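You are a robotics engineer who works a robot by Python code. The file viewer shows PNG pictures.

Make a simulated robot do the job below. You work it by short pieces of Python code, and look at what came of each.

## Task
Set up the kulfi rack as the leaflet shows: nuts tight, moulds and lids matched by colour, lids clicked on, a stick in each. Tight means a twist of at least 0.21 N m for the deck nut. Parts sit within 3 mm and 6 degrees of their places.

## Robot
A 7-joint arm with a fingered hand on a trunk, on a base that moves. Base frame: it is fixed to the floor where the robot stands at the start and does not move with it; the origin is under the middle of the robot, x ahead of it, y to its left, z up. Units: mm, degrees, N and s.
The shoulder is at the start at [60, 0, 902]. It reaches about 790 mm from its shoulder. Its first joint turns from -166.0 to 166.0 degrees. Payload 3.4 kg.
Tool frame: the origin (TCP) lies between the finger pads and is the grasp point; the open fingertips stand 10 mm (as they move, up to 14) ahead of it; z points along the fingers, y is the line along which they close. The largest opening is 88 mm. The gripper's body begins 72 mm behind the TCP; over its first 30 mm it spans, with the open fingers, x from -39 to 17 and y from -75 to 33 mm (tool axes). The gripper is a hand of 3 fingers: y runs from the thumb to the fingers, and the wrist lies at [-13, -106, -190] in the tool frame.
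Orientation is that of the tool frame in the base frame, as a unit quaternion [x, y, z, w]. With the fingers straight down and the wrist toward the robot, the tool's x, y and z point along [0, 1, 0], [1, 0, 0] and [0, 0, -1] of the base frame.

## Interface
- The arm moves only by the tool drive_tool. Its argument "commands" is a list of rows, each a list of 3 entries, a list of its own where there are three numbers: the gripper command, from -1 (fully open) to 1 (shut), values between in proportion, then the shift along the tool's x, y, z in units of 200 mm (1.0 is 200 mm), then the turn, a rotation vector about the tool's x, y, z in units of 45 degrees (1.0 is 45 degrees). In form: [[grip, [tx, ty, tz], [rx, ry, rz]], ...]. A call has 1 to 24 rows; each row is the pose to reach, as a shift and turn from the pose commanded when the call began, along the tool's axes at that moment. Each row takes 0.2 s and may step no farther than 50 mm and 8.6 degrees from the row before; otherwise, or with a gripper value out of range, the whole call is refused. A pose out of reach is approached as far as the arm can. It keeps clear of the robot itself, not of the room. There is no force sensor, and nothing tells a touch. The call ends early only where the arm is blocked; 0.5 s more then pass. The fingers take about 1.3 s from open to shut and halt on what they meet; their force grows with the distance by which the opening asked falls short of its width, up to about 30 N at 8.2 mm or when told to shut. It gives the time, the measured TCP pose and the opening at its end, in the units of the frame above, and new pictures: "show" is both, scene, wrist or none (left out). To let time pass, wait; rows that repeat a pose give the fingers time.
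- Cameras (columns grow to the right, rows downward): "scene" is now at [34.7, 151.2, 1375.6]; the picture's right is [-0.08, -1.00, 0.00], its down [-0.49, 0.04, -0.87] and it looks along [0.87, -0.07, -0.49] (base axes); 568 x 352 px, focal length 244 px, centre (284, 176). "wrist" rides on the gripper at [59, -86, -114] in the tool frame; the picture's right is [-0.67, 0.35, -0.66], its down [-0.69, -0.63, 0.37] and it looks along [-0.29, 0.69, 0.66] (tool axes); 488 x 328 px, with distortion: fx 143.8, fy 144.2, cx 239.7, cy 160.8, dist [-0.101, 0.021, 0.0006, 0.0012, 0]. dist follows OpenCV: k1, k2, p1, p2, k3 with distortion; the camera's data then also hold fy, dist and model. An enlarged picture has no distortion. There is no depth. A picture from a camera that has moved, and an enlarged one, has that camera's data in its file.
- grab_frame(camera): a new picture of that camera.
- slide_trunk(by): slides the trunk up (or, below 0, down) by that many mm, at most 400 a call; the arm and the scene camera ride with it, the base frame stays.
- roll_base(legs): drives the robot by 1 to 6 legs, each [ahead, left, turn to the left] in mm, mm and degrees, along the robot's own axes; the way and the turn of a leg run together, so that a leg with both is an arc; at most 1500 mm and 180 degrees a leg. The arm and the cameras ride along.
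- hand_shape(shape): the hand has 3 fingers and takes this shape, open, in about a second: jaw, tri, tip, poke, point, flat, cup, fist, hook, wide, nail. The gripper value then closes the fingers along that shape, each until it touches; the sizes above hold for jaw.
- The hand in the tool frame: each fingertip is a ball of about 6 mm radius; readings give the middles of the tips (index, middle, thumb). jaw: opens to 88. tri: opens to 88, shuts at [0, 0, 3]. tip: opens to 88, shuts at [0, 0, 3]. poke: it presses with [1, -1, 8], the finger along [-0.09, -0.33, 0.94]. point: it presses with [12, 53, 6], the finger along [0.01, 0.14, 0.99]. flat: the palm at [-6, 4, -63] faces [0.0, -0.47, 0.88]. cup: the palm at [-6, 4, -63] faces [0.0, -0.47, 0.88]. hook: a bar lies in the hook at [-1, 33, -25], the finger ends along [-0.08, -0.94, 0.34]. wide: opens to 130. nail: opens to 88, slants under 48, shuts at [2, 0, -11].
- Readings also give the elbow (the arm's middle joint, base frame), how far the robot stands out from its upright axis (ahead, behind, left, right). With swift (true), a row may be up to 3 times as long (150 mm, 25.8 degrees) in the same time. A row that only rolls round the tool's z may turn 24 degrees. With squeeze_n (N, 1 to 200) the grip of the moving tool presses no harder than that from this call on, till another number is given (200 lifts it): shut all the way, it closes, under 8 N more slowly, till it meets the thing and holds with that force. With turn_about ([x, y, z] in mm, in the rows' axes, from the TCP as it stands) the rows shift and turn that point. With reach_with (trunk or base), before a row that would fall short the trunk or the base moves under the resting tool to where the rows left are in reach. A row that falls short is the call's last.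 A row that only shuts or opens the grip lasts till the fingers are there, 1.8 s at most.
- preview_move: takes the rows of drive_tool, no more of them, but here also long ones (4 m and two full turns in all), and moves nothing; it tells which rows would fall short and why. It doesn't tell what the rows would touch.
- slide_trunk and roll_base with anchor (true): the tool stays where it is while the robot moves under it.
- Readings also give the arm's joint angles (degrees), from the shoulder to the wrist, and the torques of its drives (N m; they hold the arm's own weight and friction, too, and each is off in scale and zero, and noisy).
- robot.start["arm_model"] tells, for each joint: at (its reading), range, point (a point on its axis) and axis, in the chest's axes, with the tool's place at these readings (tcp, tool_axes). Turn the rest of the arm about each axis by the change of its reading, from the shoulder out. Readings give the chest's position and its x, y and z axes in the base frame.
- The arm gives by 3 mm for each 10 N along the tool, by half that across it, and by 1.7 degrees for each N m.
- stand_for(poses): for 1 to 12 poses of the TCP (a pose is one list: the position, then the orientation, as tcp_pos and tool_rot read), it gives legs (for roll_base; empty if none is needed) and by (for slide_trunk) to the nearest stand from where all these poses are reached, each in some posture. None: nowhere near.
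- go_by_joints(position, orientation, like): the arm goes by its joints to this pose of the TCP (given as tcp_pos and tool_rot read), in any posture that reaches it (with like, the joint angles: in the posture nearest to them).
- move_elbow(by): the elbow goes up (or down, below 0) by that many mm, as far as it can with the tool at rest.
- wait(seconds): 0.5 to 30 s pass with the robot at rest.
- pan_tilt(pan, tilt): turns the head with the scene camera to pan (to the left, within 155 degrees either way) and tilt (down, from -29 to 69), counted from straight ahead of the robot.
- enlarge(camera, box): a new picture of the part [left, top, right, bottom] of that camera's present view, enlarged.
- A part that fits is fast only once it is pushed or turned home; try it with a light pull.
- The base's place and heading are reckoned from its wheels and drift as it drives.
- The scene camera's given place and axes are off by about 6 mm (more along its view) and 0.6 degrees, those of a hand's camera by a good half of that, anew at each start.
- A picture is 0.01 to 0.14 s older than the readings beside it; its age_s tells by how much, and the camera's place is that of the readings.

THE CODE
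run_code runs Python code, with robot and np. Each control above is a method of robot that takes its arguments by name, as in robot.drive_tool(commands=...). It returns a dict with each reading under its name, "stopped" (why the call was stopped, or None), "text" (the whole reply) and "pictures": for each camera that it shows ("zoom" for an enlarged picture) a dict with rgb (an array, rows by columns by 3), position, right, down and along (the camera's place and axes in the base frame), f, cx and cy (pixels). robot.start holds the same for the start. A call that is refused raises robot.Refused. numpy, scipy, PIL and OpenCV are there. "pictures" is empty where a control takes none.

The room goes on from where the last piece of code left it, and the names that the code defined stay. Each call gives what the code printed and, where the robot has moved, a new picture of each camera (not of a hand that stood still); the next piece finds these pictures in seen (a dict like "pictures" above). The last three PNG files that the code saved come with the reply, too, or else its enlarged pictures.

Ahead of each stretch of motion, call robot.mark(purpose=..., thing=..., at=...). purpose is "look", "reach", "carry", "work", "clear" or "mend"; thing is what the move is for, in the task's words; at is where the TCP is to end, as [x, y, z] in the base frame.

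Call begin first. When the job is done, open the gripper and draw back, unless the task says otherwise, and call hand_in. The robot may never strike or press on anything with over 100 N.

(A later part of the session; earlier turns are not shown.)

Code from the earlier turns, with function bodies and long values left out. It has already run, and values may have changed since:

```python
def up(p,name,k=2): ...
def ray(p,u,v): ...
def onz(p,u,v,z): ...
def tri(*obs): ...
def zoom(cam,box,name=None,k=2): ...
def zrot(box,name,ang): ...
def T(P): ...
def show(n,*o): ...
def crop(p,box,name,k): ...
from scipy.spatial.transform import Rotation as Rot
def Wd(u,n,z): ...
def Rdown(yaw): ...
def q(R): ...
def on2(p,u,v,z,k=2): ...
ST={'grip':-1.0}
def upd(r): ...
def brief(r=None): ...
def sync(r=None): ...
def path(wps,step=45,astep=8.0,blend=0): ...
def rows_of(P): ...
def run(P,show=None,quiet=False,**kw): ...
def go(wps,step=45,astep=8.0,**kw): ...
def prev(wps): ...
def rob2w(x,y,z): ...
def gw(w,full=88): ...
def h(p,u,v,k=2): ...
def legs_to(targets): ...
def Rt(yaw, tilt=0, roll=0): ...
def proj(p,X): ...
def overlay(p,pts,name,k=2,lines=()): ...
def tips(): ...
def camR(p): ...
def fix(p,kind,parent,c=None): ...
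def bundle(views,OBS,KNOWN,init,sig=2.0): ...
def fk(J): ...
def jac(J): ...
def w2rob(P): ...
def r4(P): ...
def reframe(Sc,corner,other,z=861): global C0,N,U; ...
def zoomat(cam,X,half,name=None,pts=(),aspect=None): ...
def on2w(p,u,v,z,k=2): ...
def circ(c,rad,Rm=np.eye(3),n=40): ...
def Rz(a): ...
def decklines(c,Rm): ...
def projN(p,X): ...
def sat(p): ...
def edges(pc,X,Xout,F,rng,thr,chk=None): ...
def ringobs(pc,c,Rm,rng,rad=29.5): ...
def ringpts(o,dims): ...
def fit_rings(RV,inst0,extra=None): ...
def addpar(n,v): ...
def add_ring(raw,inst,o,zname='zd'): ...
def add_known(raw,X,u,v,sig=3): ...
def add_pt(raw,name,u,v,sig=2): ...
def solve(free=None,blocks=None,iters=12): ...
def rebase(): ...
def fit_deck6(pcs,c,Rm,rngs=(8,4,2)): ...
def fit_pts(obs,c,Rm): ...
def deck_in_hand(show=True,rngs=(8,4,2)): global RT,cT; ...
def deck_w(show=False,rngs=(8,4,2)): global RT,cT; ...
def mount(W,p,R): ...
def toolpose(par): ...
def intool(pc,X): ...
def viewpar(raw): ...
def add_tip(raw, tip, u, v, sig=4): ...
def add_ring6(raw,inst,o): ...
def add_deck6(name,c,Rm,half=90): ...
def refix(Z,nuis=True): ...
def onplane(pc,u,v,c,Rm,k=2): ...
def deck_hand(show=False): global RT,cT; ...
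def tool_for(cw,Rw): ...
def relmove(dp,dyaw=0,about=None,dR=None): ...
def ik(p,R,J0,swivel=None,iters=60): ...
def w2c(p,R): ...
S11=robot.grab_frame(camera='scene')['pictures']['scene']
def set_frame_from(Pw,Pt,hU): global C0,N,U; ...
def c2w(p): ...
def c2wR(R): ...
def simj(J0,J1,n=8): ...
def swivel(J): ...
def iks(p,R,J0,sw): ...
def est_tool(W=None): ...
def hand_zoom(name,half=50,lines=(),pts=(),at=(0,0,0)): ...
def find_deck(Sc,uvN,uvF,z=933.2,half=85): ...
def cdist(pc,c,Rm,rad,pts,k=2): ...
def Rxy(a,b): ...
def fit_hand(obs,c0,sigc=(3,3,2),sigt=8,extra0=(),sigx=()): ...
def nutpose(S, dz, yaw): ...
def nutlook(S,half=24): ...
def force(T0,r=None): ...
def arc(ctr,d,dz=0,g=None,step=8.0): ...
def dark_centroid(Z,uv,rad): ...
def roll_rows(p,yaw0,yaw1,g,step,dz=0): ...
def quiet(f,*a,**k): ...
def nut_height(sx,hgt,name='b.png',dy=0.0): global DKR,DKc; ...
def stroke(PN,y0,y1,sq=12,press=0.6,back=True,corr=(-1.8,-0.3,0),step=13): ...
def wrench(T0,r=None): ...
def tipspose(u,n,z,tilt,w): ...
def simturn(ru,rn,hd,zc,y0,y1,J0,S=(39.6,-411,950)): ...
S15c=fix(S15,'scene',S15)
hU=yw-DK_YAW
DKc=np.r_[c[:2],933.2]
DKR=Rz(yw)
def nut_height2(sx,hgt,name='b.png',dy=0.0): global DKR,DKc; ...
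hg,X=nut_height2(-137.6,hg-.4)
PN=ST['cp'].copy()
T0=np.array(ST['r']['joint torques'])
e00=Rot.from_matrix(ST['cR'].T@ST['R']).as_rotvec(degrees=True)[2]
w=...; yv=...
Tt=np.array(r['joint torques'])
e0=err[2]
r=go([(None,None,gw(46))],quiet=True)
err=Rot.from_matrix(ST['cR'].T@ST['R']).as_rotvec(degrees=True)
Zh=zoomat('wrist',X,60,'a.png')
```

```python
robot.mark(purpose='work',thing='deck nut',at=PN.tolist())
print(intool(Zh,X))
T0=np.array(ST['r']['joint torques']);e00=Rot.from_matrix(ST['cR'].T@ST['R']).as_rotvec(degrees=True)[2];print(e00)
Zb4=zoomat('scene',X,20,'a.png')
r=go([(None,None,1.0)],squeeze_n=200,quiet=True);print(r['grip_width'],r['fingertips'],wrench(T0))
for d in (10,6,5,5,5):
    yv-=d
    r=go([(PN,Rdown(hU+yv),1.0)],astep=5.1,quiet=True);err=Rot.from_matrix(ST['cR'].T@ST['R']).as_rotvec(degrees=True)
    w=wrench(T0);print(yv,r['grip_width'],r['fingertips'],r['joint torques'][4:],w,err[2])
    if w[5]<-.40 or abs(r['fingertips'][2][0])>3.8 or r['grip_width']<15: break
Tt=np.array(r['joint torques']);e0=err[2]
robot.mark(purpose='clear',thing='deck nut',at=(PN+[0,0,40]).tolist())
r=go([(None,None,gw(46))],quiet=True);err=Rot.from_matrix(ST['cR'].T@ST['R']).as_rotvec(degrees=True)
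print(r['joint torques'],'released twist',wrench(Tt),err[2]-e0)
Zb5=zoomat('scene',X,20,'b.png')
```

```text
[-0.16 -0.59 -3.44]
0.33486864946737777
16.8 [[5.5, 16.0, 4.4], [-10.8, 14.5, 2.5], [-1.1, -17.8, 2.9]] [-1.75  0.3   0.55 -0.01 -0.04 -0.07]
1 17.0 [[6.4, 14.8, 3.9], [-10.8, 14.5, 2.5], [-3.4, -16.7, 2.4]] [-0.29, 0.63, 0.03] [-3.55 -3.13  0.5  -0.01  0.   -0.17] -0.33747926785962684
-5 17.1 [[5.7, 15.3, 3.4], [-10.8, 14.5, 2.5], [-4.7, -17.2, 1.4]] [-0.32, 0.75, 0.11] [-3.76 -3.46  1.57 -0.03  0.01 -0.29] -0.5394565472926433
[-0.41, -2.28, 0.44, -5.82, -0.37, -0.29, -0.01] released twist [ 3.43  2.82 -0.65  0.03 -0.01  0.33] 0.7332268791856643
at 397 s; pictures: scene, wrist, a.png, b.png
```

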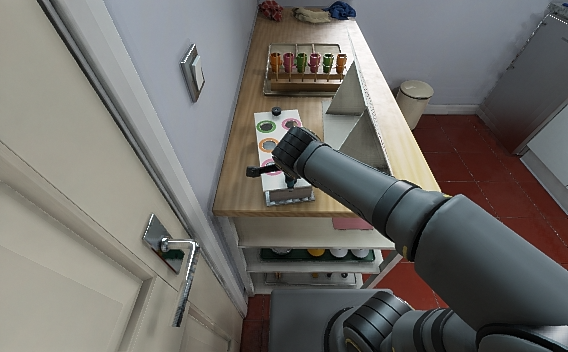

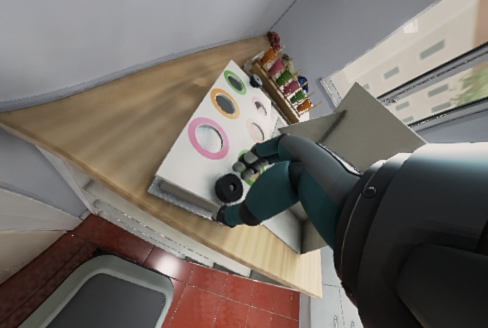

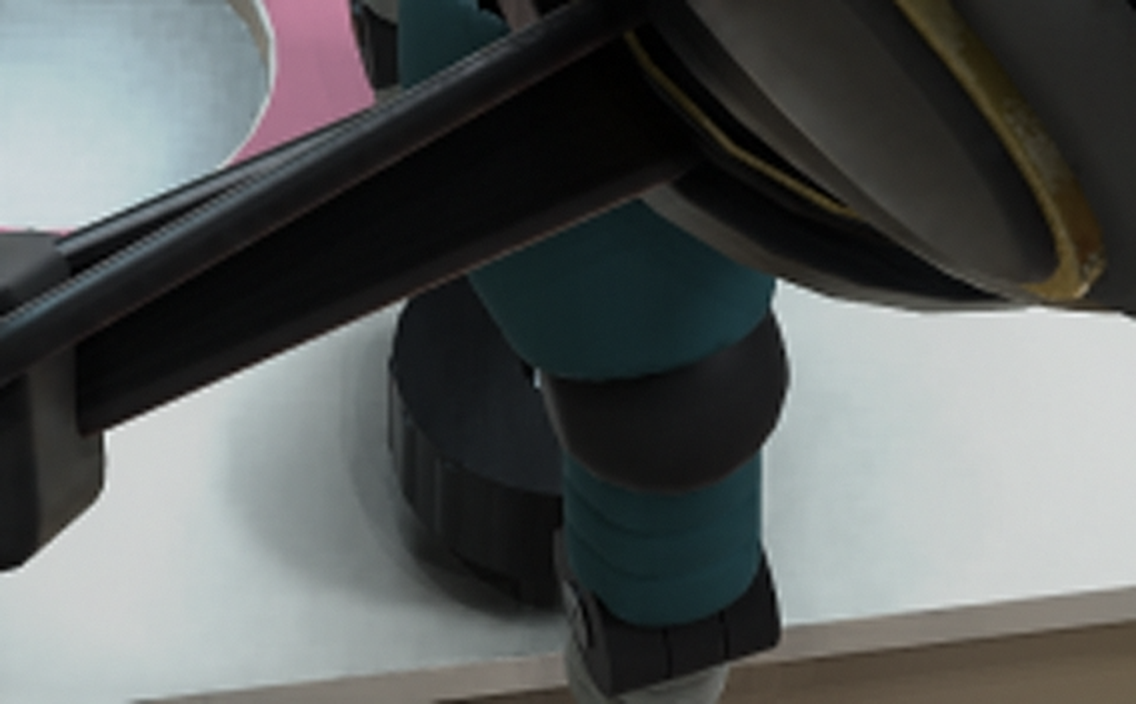

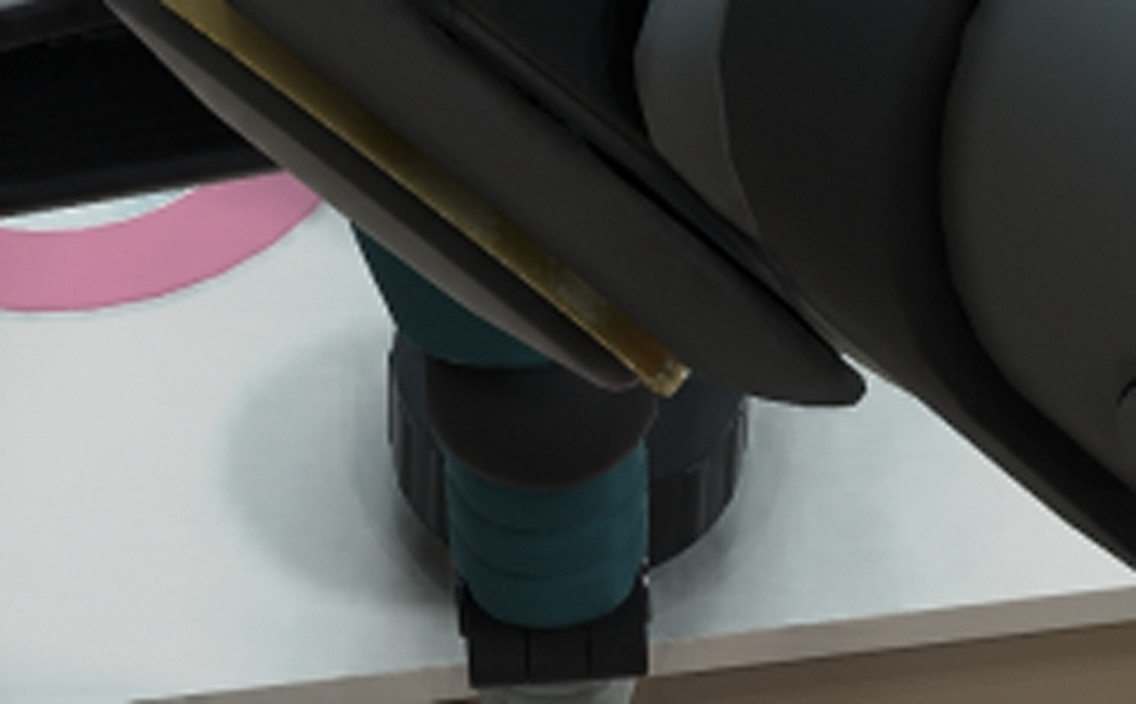

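```python
robot.mark(purpose='reach',thing='rack',at=(DKc-[0,0,14]).tolist())
r=go([(PN+[0,0,40],None,gw(54),25)],quiet=True)
sync(robot.slide_trunk(by=170));brief()
S16=robot.grab_frame(camera='scene')['pictures']['scene'];up(S16,'a.png')
print(T(tri((S15c,346.5,165),(fix(S11,'scene',S11),0,0))[0]) if False else '')
Zl=zoomat('wrist',Wd(150,-262,1120),170,'b.png',[Wd(72,-268,1120),Wd(480,-250,1120),Wd(205,-262,1120)])
```

```text
t 400.7 tcp [347.4, 122.5, 1156.2] tab [  38.43 -410.92 1156.2 ] w 54.2 stop None J [-36.9, -20.4, -3.4, 121.8, -30.5, 52.2, 52.6]
['out of reach, approached as far as the arm can: row 1']
at 401 s; pictures: scene, wrist, a.png, b.png
```

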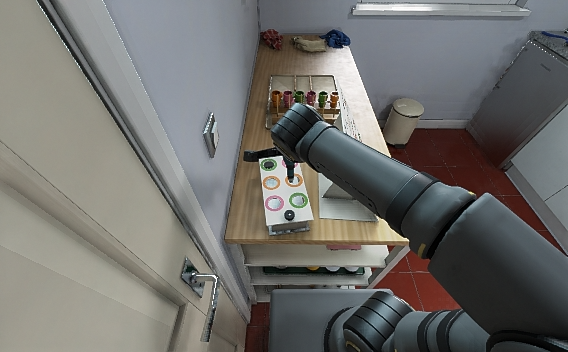

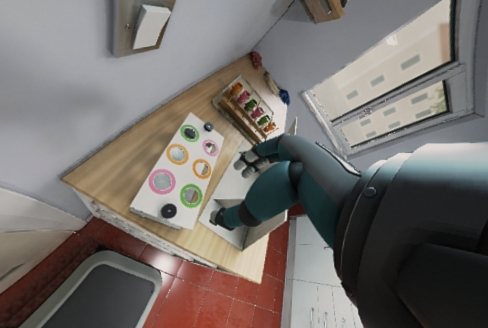

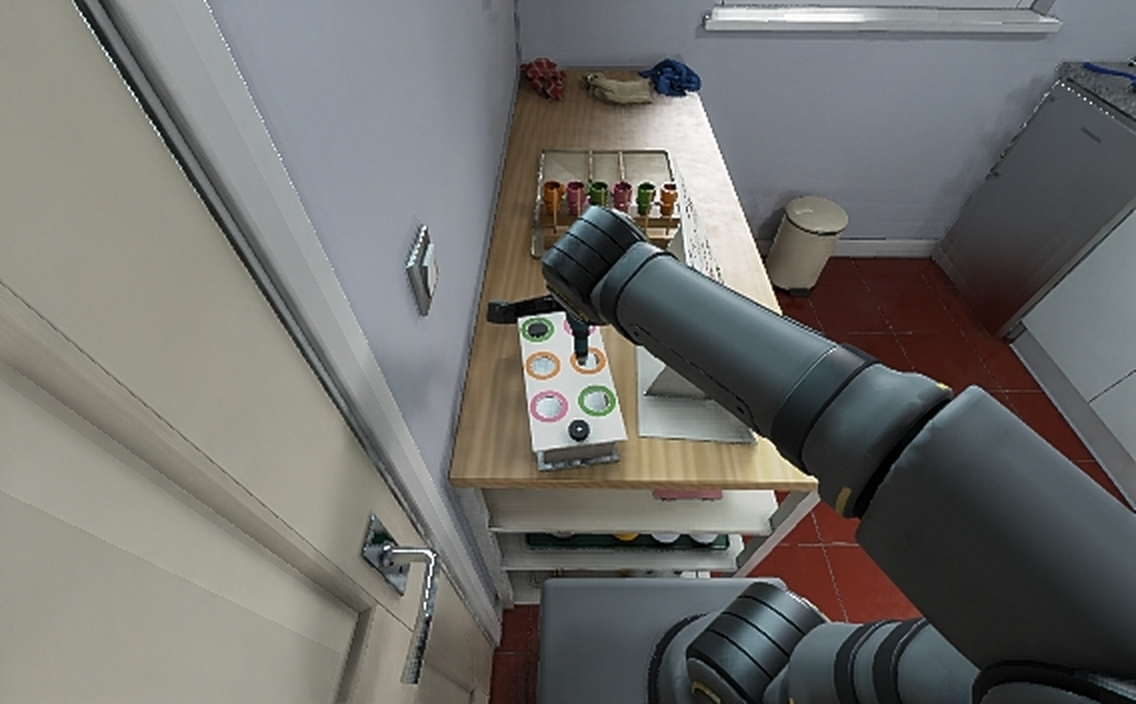

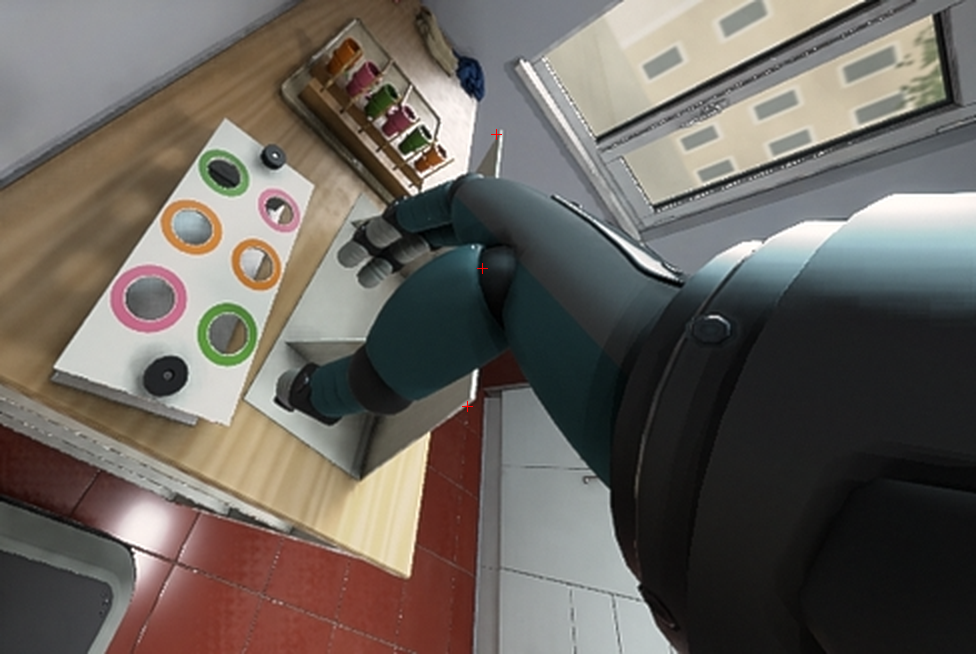

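```python
LA=show('TL',(S15c,346.5,165),h(Zl,473,398));LB=show('TR',(S15c,338.5,85),h(Zl,503,130))
Zd=zoomat('wrist',DKc,110);cw,Rw=fit_deck6([Zd],DKc,DKR)
def segd(a,b,c,d):
    t=np.linspace(0,1,41);P=a+np.outer(t,b-a);Qq=c+np.outer(t,d-c);return np.linalg.norm(P[:,None]-Qq[None],axis=2).min()
yw=Rot.from_matrix(DKR).as_euler('ZYX',degrees=True)[0]
Rc=Rdown(yw+90);Gc=DKc+Rc[:,0]*1.5+[0,0,-14]
wps=[(Gc+[-60,10,170],Rdown(yw+45)),(Gc+[0,0,100],Rc),(Gc+[0,0,45],Rc),(Gc,Rc)]
prev(wps)
J=ST['r']['joint angles']
for p,R,g in path(wps,45,15):
    J,e=ik(*w2c(p,R),J);f=fk(J);el,wr=c2w(f[3][3]),c2w(f[3][5]);print(J.round(),T(el).round(),T(wr).round(),round(segd(el,wr,LA,LB)))
```

```text
TL [ 354.17  -18.3  1127.77] tab [  73.85 -274.48 1127.77] [0.7, 0.7]
TR [ 721.39 -118.44 1130.92] tab [ 453.79 -251.55 1130.92] [11.5, 11.5]
n [267] rms 0.16027572793976994 c [486.01 116.59 934.23] ypr [-2.86 -0.03 -0.14]
every row is in reach
fingertips at the last pose, as now bent (base frame): [[479.0, 150.0, 916.0], [493.0, 149.0, 915.0], [482.0, 83.0, 916.0]]
[-41. -18. -13. 123. -24.  42.  32.] [-312. -227. 1375.] [ -46. -385. 1329.] 259
[-50. -15. -26. 122.  -9.  35.   4.] [-291. -229. 1377.] [ -16. -365. 1312.] 224
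[-62.  -8. -44. 118.  14.  34. -32.] [-264. -245. 1379.] [  19. -348. 1296.] 191
[-66.   6. -57. 111.  43.  45. -69.] [-235. -296. 1375.] [  60. -336. 1279.] 164
[-53.  21. -53. 102.  60.  62. -93.] [-191. -343. 1353.] [ 106. -327. 1256.] 139
[ -43.   34.  -48.   91.   65.   75. -107.] [-143. -360. 1322.] [ 154. -325. 1232.] 118
[ -34.   45.  -42.   76.   65.   85. -116.] [-100. -362. 1284.] [ 202. -330. 1209.] 102
[ -33.   47.  -41.   77.   67.   83. -119.] [ -94. -365. 1276.] [ 202. -330. 1181.] 82
[ -33.   50.  -40.   79.   68.   80. -121.] [ -88. -368. 1266.] [ 202. -330. 1154.] 68
[ -32.   55.  -38.   79.   71.   77. -125.] [ -76. -371. 1247.] [ 202. -330. 1109.] 65
at 401 s; pictures: scene, wrist, 610_zoom.png
```

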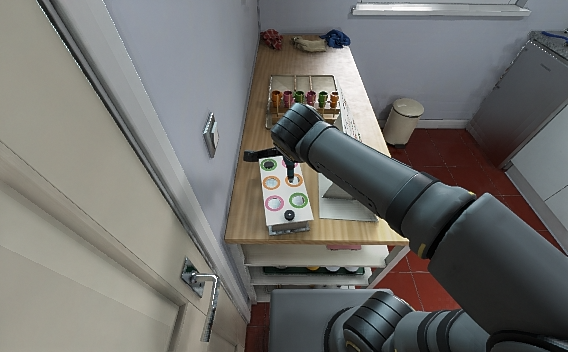

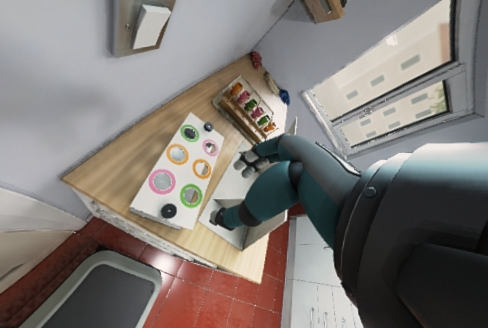

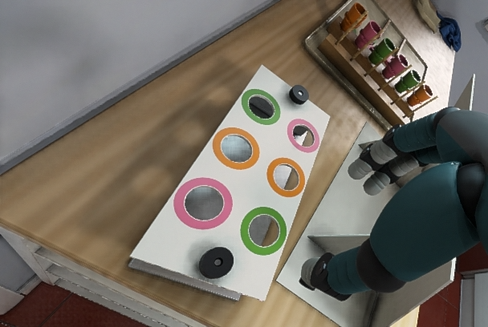

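```python
r=go([(w[0],w[1],gw(54)) for w in wps[:2]]+[(*wps[2],None,25)]);print(T(r['elbow']),ST['cp']-est_tool()[0])
Zw=zoomat('wrist',DKc,170);cw,Rw=fit_deck6([Zw],DKc,DKR);print('deck in tool',intool(Zw,cw))
Zs=zoomat('scene',Wd(190,-330,1080),110,'a.png',[LA,LB,ST['p']+ST['R']@[-13,-106,-190]])
```

```text
t 404.5 tcp [483.5, 117.1, 964.0] tab [ 172.76 -433.46  964.  ] w 54.2 stop None J [-30.4, 48.5, -36.5, 78.3, 65.7, 79.3, -120.4]
["joints allow a turn about the tool's z of: [220.0, -60.0]"]
[ -86.37 -360.84 1267.5 ] [ 0.13 -1.43  0.8 ]
n [235] rms 0.19984993365844755 c [484.52 116.47 931.96] ypr [-2.88  0.03 -0.02]
deck in tool [-2.48 -1.18 30.82]
at 405 s; pictures: scene, wrist, a.png
```

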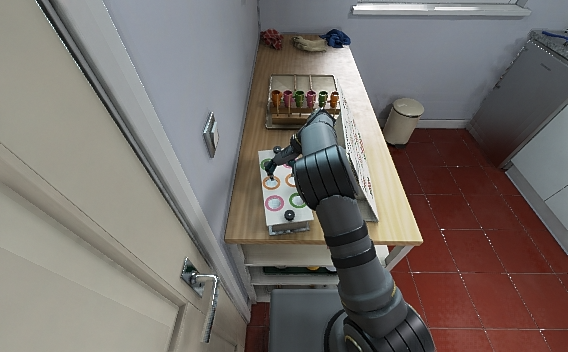

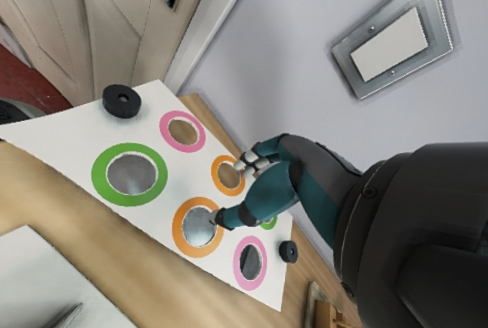

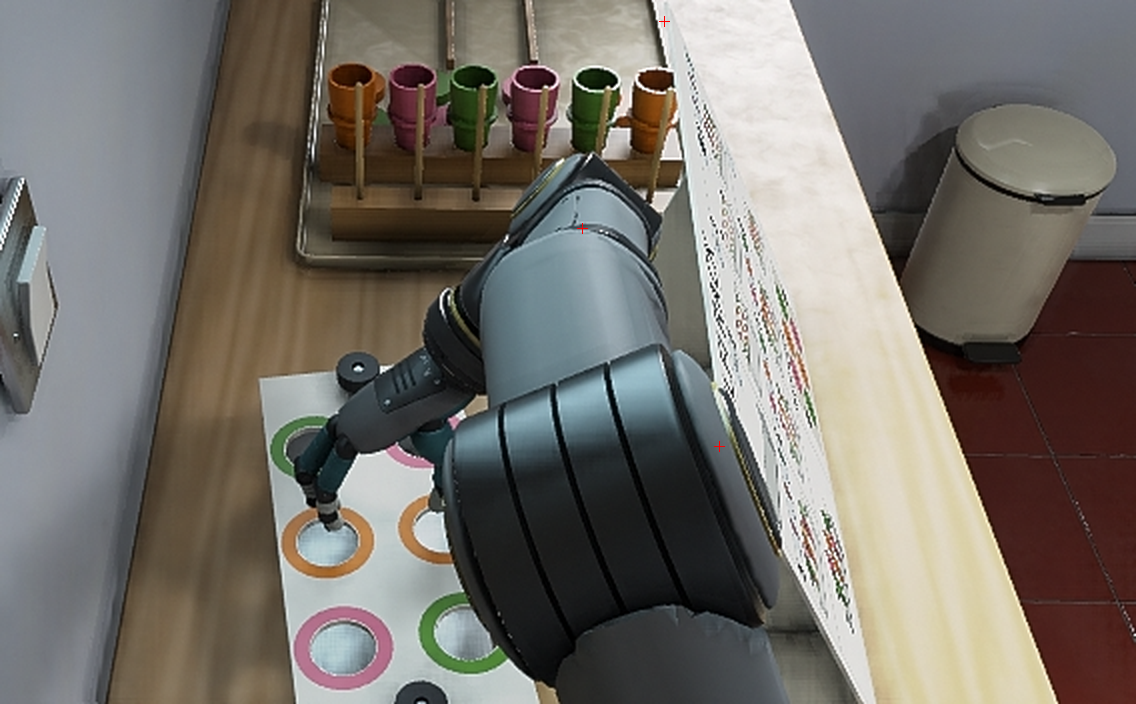

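```python
p1=ST['cp']+ST['cR']@np.array([-1.2,-1.2,44.0])
r=go([(p1+[0,0,20],None,None,15),(p1,None,None,10)],quiet=True);T0=np.array(r['joint torques']);print(T0,r['fingertips'])
r=go([(None,None,gw(34)),(None,None,gw(17))],squeeze_n=200);print(r['fingertips'],force(T0))
cT=np.array([-1.3,0,-13.]);RT=ST['R'].T@DKR
c,Rm=deck_hand('a.png')
```

```text
[  0.06 -10.6   -1.82  -4.66   0.16   0.2   -0.05] [[5.2, 33.6, 3.2], [-8.9, 32.5, 3.4], [-1.6, -33.7, 3.2]]
t 407.6 tcp [482.5, 112.7, 914.3] tab [ 172.68 -428.95  914.3 ] w 20.8 stop None J [-28.3, 53.5, -33.5, 78.6, 67.7, 75.3, -124.5]
["joints allow a turn about the tool's z of: [90.0, -60.0]"]
[[5.2, 13.7, 1.5], [-9.3, 10.0, -0.2], [1.0, -12.9, -0.6]] [-0.65  3.25 11.46]
n [219] rms 0.17984793692857903 c [483.47 116.35 932.88] ypr [-2.86  0.04  0.07]
in tool [ -0.4    2.2  -18.29] [ 0.4  -0.61 -0.16]
at 408 s; pictures: scene, wrist, a.png
```

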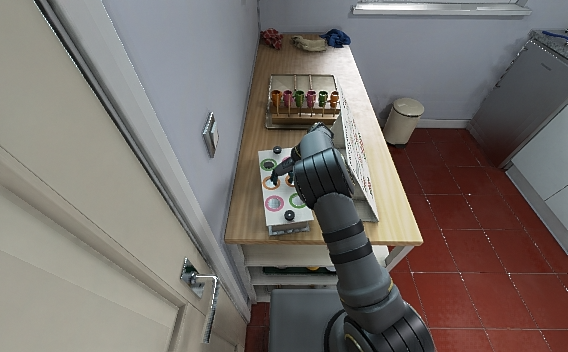

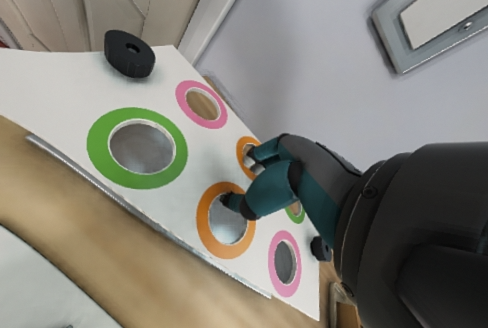

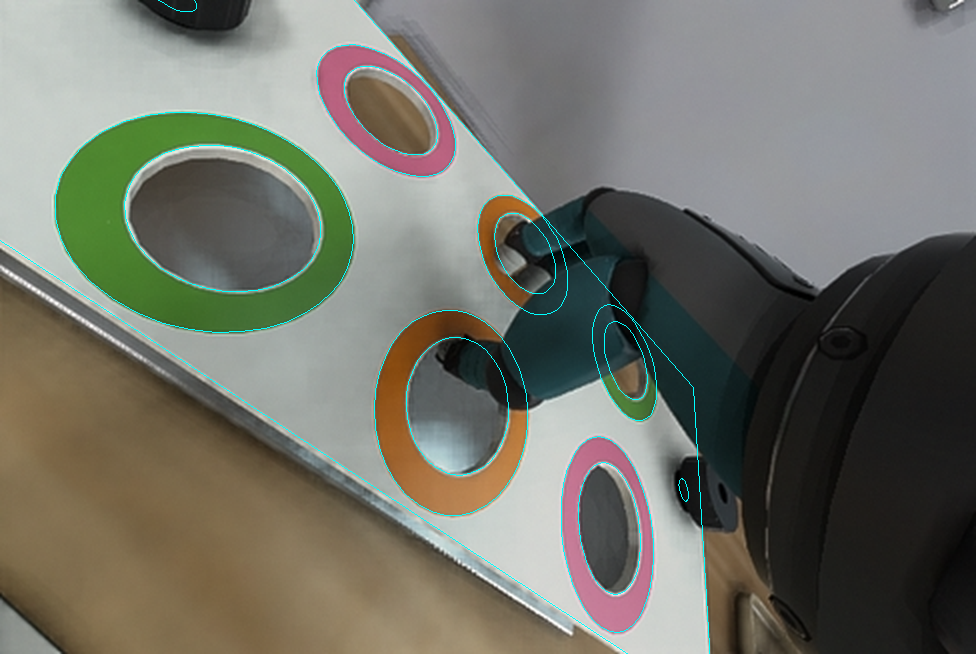

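```python
robot.mark(purpose='carry',thing='rack',at=(ST['p']+[0,0,25]).tolist())
r=go([(ST['cp']+[0,3,24],None,None,4)]);print(r['fingertips'],force(T0),r['joint torques'])
c,Rm=deck_hand('a.png')
Zs=zoomat('scene',c,80,'b.png')
```

```text
t 410.2 tcp [484.3, 117.5, 942.9] tab [ 173.46 -434.02  942.9 ] w 21.4 stop None J [-30.6, 50.4, -36.0, 79.0, 66.7, 77.4, -122.2]
["joints allow a turn about the tool's z of: [220.0, -60.0]"]
[[5.0, 17.2, 2.9], [-9.7, 15.0, 2.7], [0.2, -16.7, 1.6]] [-0.83  0.3  25.86] [-0.95, -23.02, -3.97, -9.93, 2.4, 2.01, 0.19]
n [231] rms 0.18675813776920222 c [485.74 119.82 953.46] ypr [0.91 4.95 7.36]
in tool [ -2.31   2.81 -10.49] [3.89 4.45 7.53]
at 410 s; pictures: scene, wrist, a.png, b.png
```

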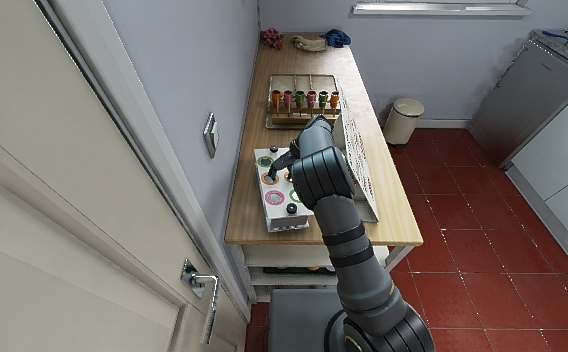

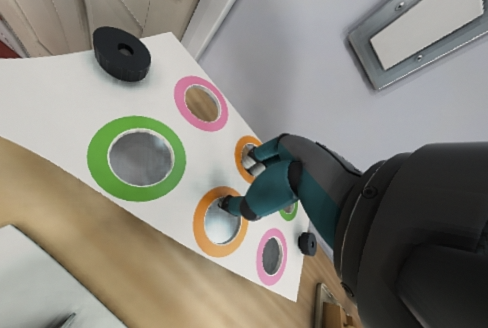

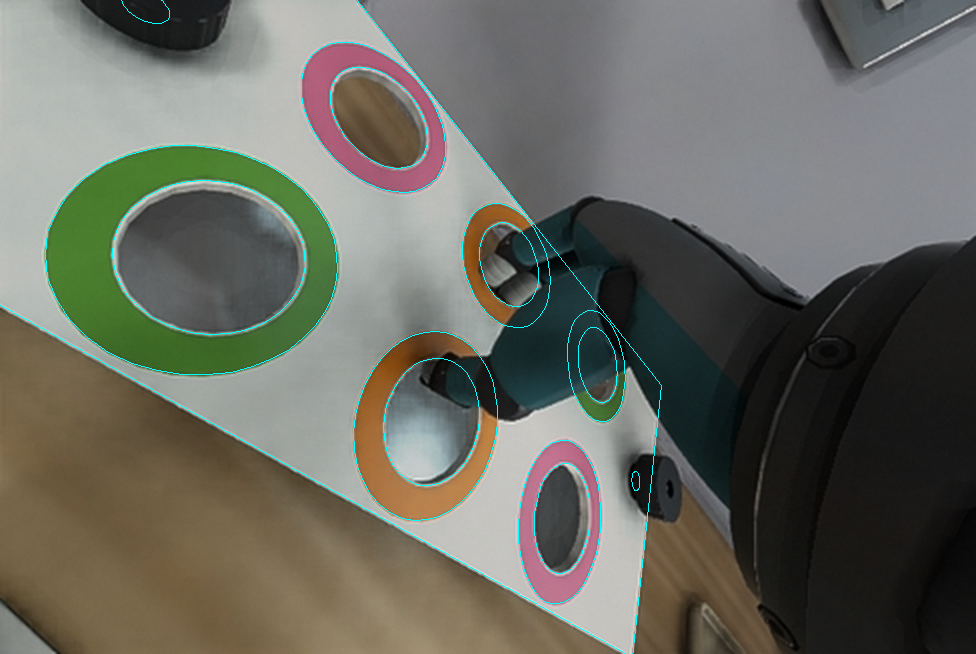

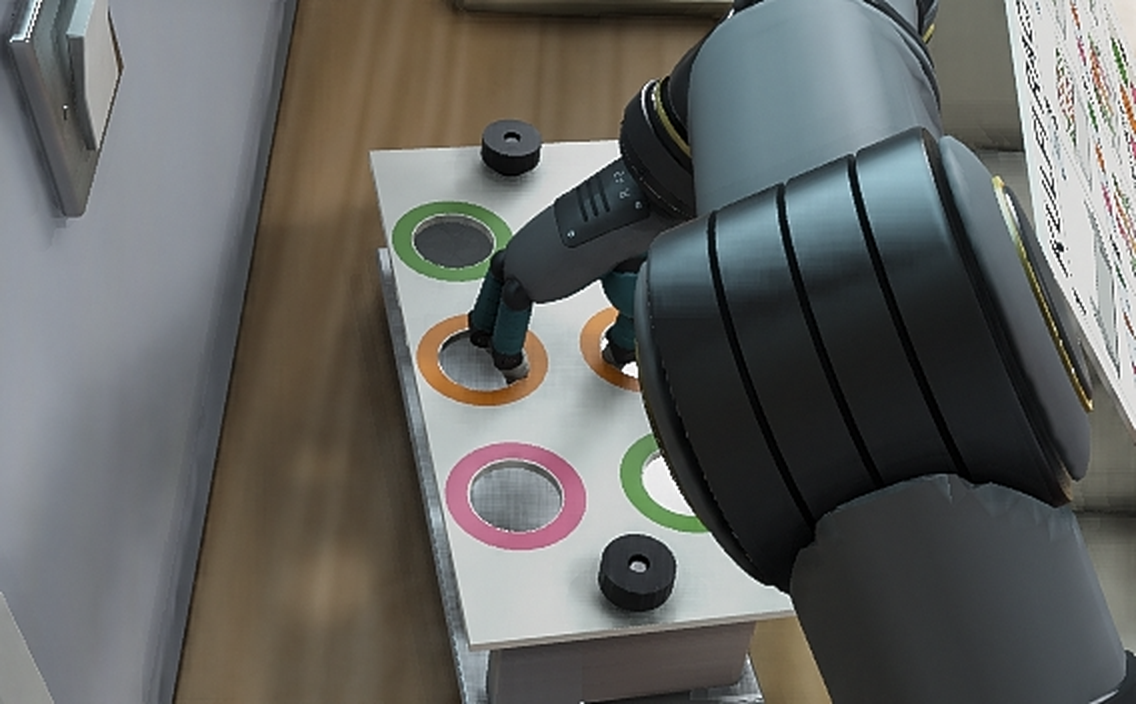

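```python
r=go([(None,None,1.0)],squeeze_n=200);print(r['fingertips'],force(T0))
c,Rm=deck_hand('a.png')
Zs=zoomat('scene',c,80,'b.png')
```

```text
t 411.1 tcp [484.2, 117.7, 942.9] tab [ 173.32 -434.19  942.9 ] w 20.0 stop None J [-30.6, 50.4, -36.0, 79.1, 66.7, 77.4, -122.2]
["joints allow a turn about the tool's z of: [220.0, -60.0]"]
[[8.7, 14.0, 2.2], [-8.5, 13.1, 1.7], [-0.5, -16.2, 1.2]] [-1.02  0.25 25.77]
n [225] rms 0.17676023198420374 c [485.19 119.55 954.01] ypr [7.48 4.58 8.54]
in tool [ -1.67   2.68 -11.12] [10.41  4.09  8.67]
at 412 s; pictures: scene, wrist, a.png, b.png
```

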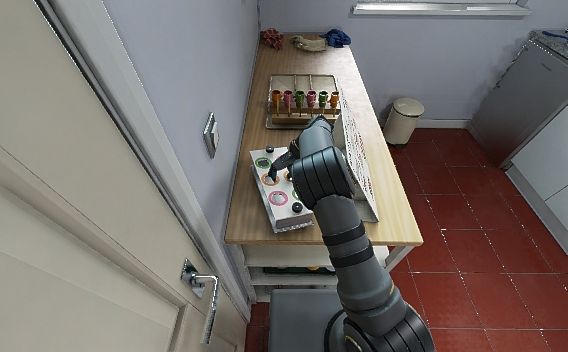

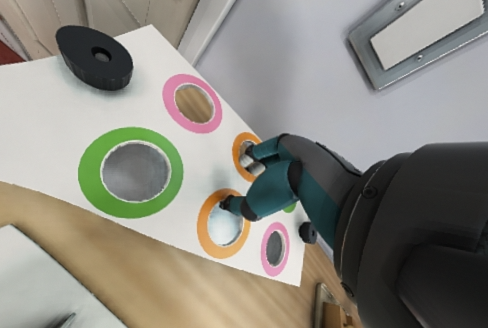

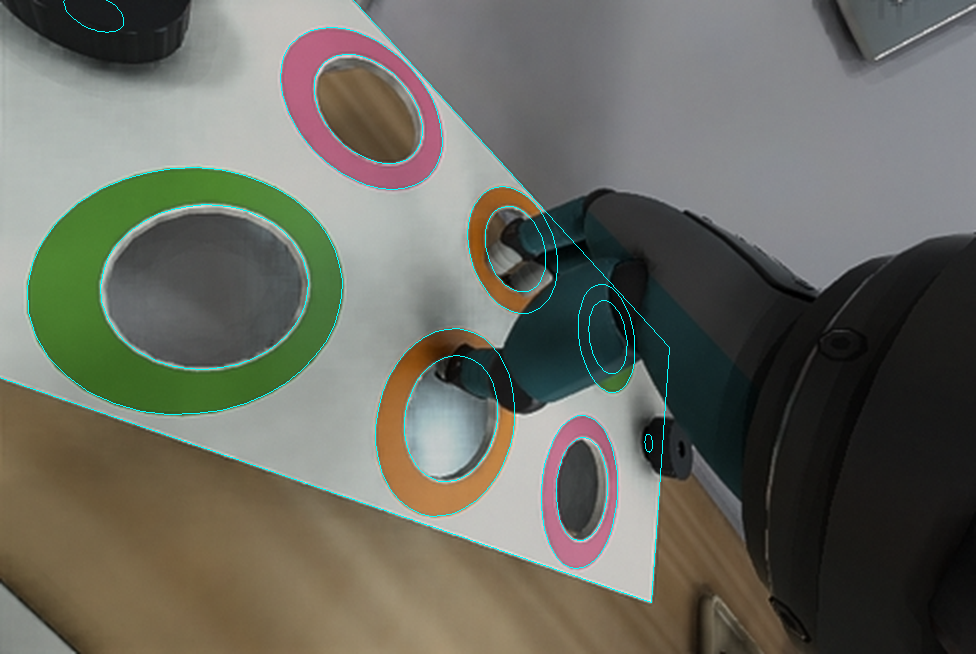

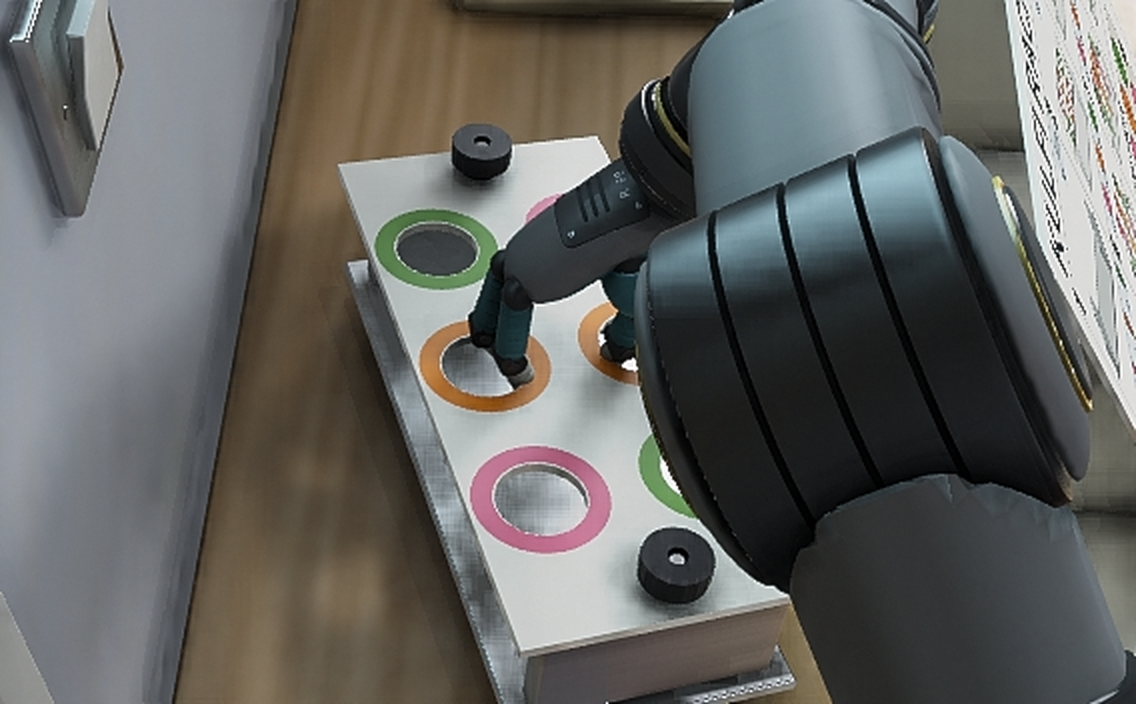

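```python
robot.mark(purpose='mend',thing='rack',at=(DKc-[0,0,24]).tolist())
p1,R1=relmove([0,-1,-23],-4)
r=go([(p1,R1,None,4)]);print(r['fingertips'],force(T0))
r=go([(None,None,gw(30)),(None,None,gw(44))],quiet=True);print(r['fingertips'],force(T0))
c,Rm=deck_hand('a.png')
```

```text
t 413.7 tcp [482.4, 118.2, 922.3] tab [ 171.46 -434.32  922.3 ] w 19.9 stop None J [-30.6, 51.2, -35.0, 82.0, 68.9, 73.0, -122.5]
["joints allow a turn about the tool's z of: [80.0, -60.0]"]
[[8.7, 14.0, 2.2], [-8.2, 15.1, 1.7], [-3.4, -14.2, 1.4]] [-0.5  -1.78 21.31]
[[5.1, 27.6, 3.1], [-8.4, 28.0, 2.6], [-0.2, -28.8, 3.1]] [0.7  0.39 0.45]
n [189] rms 0.16250929827204416 c [485.51 123.59 932.53] ypr [ 6.03 -0.02  0.18]
in tool [ -1.68   4.88 -12.24] [12.74 -0.3   0.06]
at 417 s; pictures: scene, wrist, a.png
```

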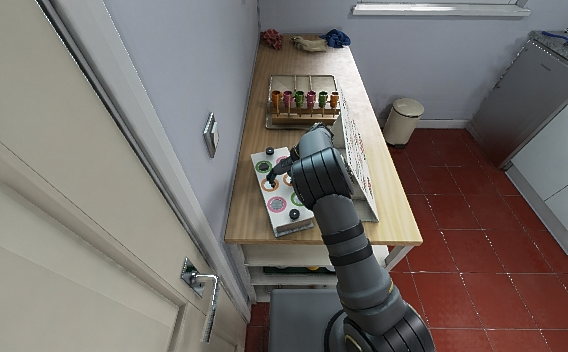

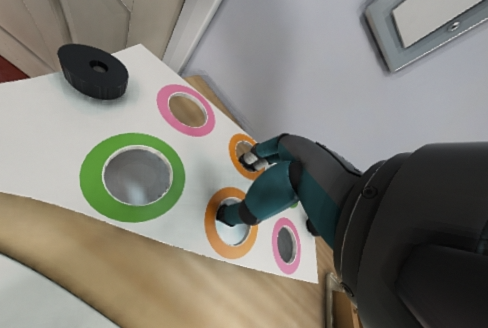

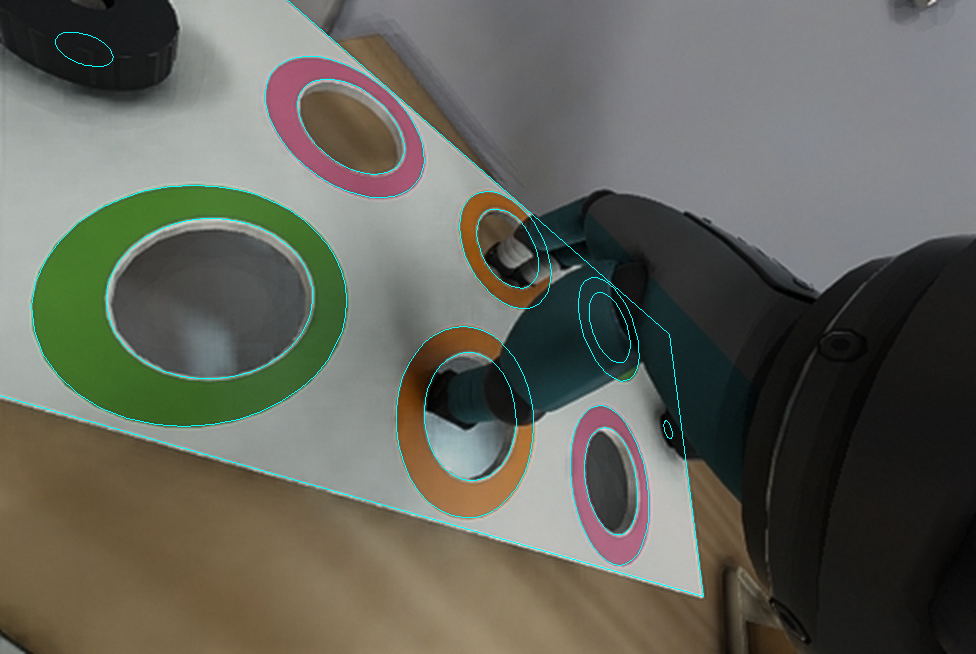

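```python
import inspect
brief()
r=robot.grab_frame(camera='scene'); r2=robot.grab_frame(camera='wrist')
from PIL import Image
Image.fromarray(r['pictures']['scene']['rgb']).resize((1136,704),Image.LANCZOS).save('s.png')
Image.fromarray(r2['pictures']['wrist']['rgb']).resize((976,656),Image.LANCZOS).save('w.png')
print(r['text'])
```

```text
t 416.6 tcp [483.4, 118.3, 920.9] tab [ 172.41 -434.62  920.9 ] w 44.4 stop None J [-30.0, 51.8, -34.5, 81.3, 69.1, 73.2, -122.5]
["joints allow a turn about the tool's z of: [80.0, -60.0]"]
taken
at 417 s; pictures: s.png, w.png
```

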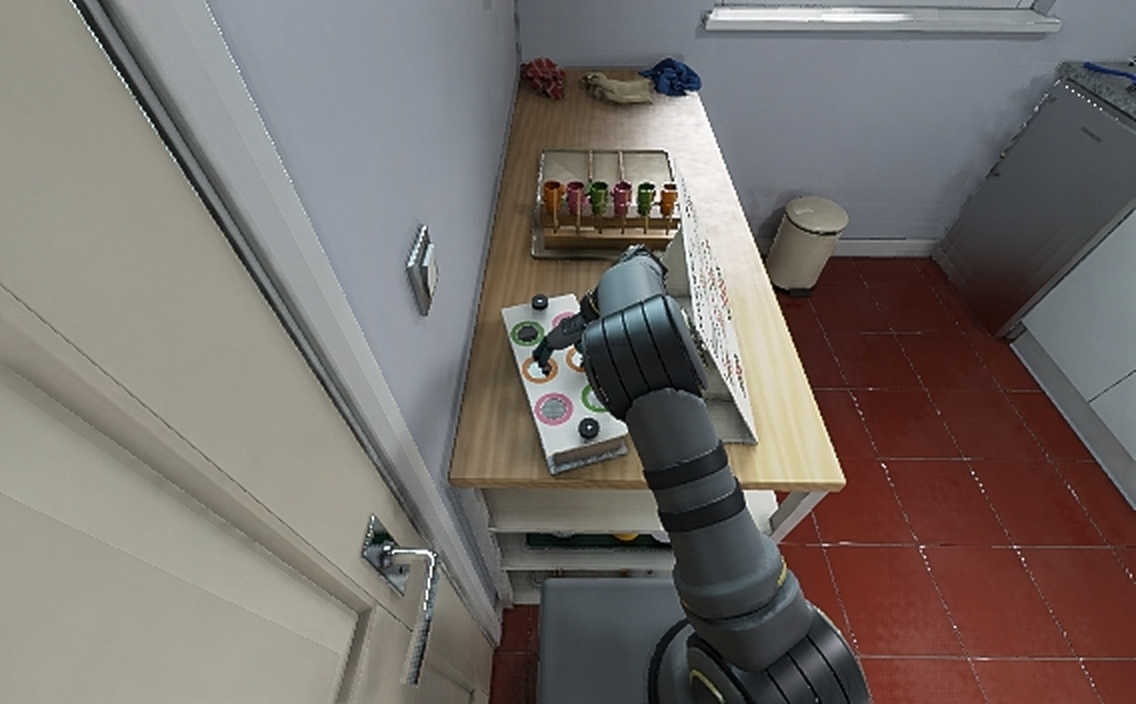

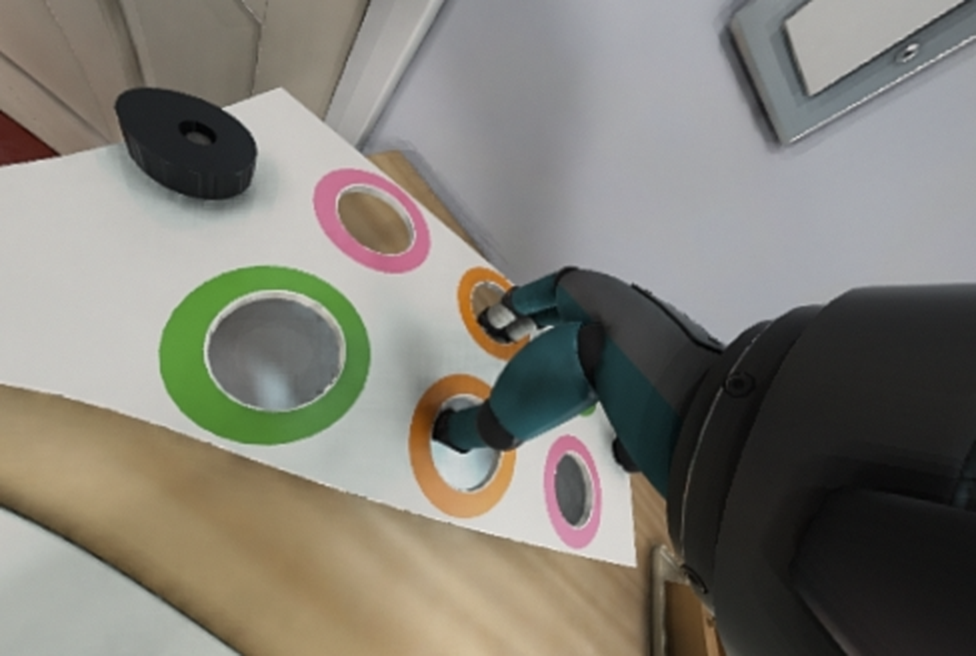

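```python
c,Rm=deck_hand('d.png')
print(c, Rot.from_matrix(Rm).as_euler('ZYX',degrees=True))
pe,Re=est_tool(); print('est',pe,'cmd',ST['cp'], Rot.from_matrix(ST['cR']@Rdown(0).T).as_euler('ZYX',degrees=True), Rot.from_matrix(Re@Rdown(0).T).as_euler('ZYX',degrees=True))
print(ST['r']['text'])
print('T0',T0)
print(LA,LB)
print(robot.start['arm_model'])
```

```text
n [214] rms 0.16621079884782203 c [485.53 123.57 932.59] ypr [ 6.   -0.08  0.07]
in tool [ -1.7    4.86 -12.3 ] [12.71 -0.36 -0.06]
[485.53 123.57 932.59] [ 6.   -0.08  0.07]
est [483.31 118.63 920.6 ] cmd [484.19 116.66 921.2 ] [83.23  0.    0.  ] [83.29 -0.06  0.3 ]
time: 416.6
tcp_pos: [483.4, 118.3, 920.9]
tool_rot: [0.057, 0.998, 0.0, -0.002]
grip_width: 44.4
shape: jaw
fingertips: [[5.1, 27.6, 3.1], [-8.4, 28.0, 2.6], [-0.2, -28.8, 3.1]]
joint angles: [-30.0, 51.8, -34.5, 81.3, 69.1, 73.2, -122.5]
joint torques: [-0.53, -10.84, -2.22, -5.04, 0.33, 0.12, 0.06]
elbow: [222.2, 101.1, 1257.4]
joints allow a turn about the tool's z of: [80.0, -60.0]
trunk travel left (down, up): [-590.0, 0.0]
robot x, y, heading: [-51.0, 59.5, -11.0]
stands out: [585.0, 280.0, 264.0, 273.0]
chest position: [-51.9, 59.1, 1117.9]
chest axes: [[0.9814, -0.1922, 0.0001], [0.1922, 0.9814, -0.0008], [0.0, 0.0008, 1.0]]
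head pan, tilt: [-0.1, 49.9]
T0 [  0.06 -10.6   -1.82  -4.66   0.16   0.2   -0.05]
[ 354.17  -18.3  1127.77] [ 721.39 -118.44 1130.92]
{'at': [-36.93, -4.24, 0.83, 86.19, -23.21, 68.95, 40.53], 'range': [[-164.0, 164.0], [-84.0, 118.0], [-147.0, 147.0], [2.0, 147.0], [-164.0, 164.0], [-115.0, 115.0], [-172.0, 172.0]], 'point': [[60.4, -0.6, -153.2], [60.5, -0.7, 0.3], [55.9, -4.3, 78.2], [72.2, 8.4, 262.5], [146.2, 65.8, 310.4], [311.6, 193.8, 340.0], [353.7, 193.9, 284.0]], 'axis': [[-0.0005, 0.0008, -1.0], [-0.6009, 0.7993, 0.001], [-0.0586, -0.0453, 0.9973], [-0.6124, 0.7905, -0.0001], [0.7827, 0.6064, 0.1401], [-0.5192, 0.7604, -0.3903], [0.6015, 0.0006, -0.7989]], 'slides': [False, False, False, False, False, False, False], 'tcp': [417.4, 206.7, 150.1], 'tool_axes': [[0.0, 1.0, 0.0008], [1.0, 0.0, -0.0005], [-0.0005, 0.0008, -1.0]]}
at 417 s; pictures: d.png
```

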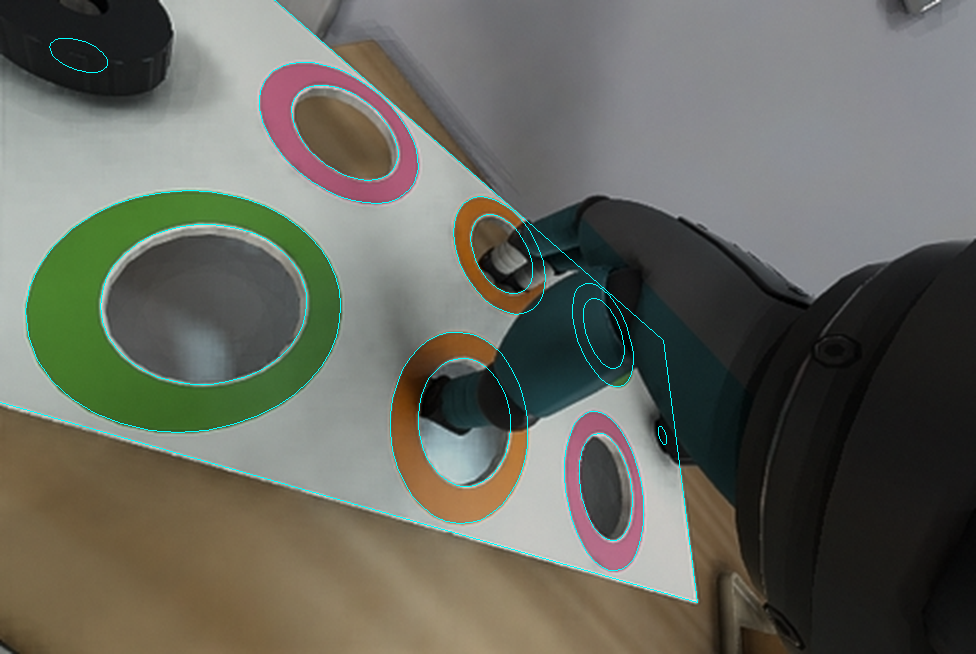

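```python
Rg=Rdown(96.0)
pg=c-Rg@np.array([-1.3,0,-24.])
off=ST['cp']-pe
print(pg,off)
robot.mark(purpose='mend',thing='rack (base with deck)',at=[round(float(x),1) for x in pg])
pm=(ST['cp']+pg+off)/2; pm[2]=ST['cp'][2]-2
go([(pm,Rdown(91),gw(42),6),(pg+off,Rg,gw(42),5)],astep=4)
c,Rm=deck_hand('d.png'); print(force(T0))
```

```text
[484.24 123.44 908.59] [ 0.88 -1.97  0.6 ]
t 418.0 tcp [485.5, 121.5, 908.6] tab [ 173.82 -438.18  908.6 ] w 41.2 stop None J [-27.3, 57.4, -32.0, 72.0, 64.7, 79.6, -127.9]
["joints allow a turn about the tool's z of: [90.0, -50.0]"]
n [59] rms 0.6631824286067002 c [480.18 120.43 929.02] ypr [12.27  0.21 -2.64]
in tool [  3.48  -0.99 -22.65] [ 6.32 -0.18 -2.64]
[-0.66 -0.17  0.86]
at 418 s; pictures: scene, wrist, d.png
```

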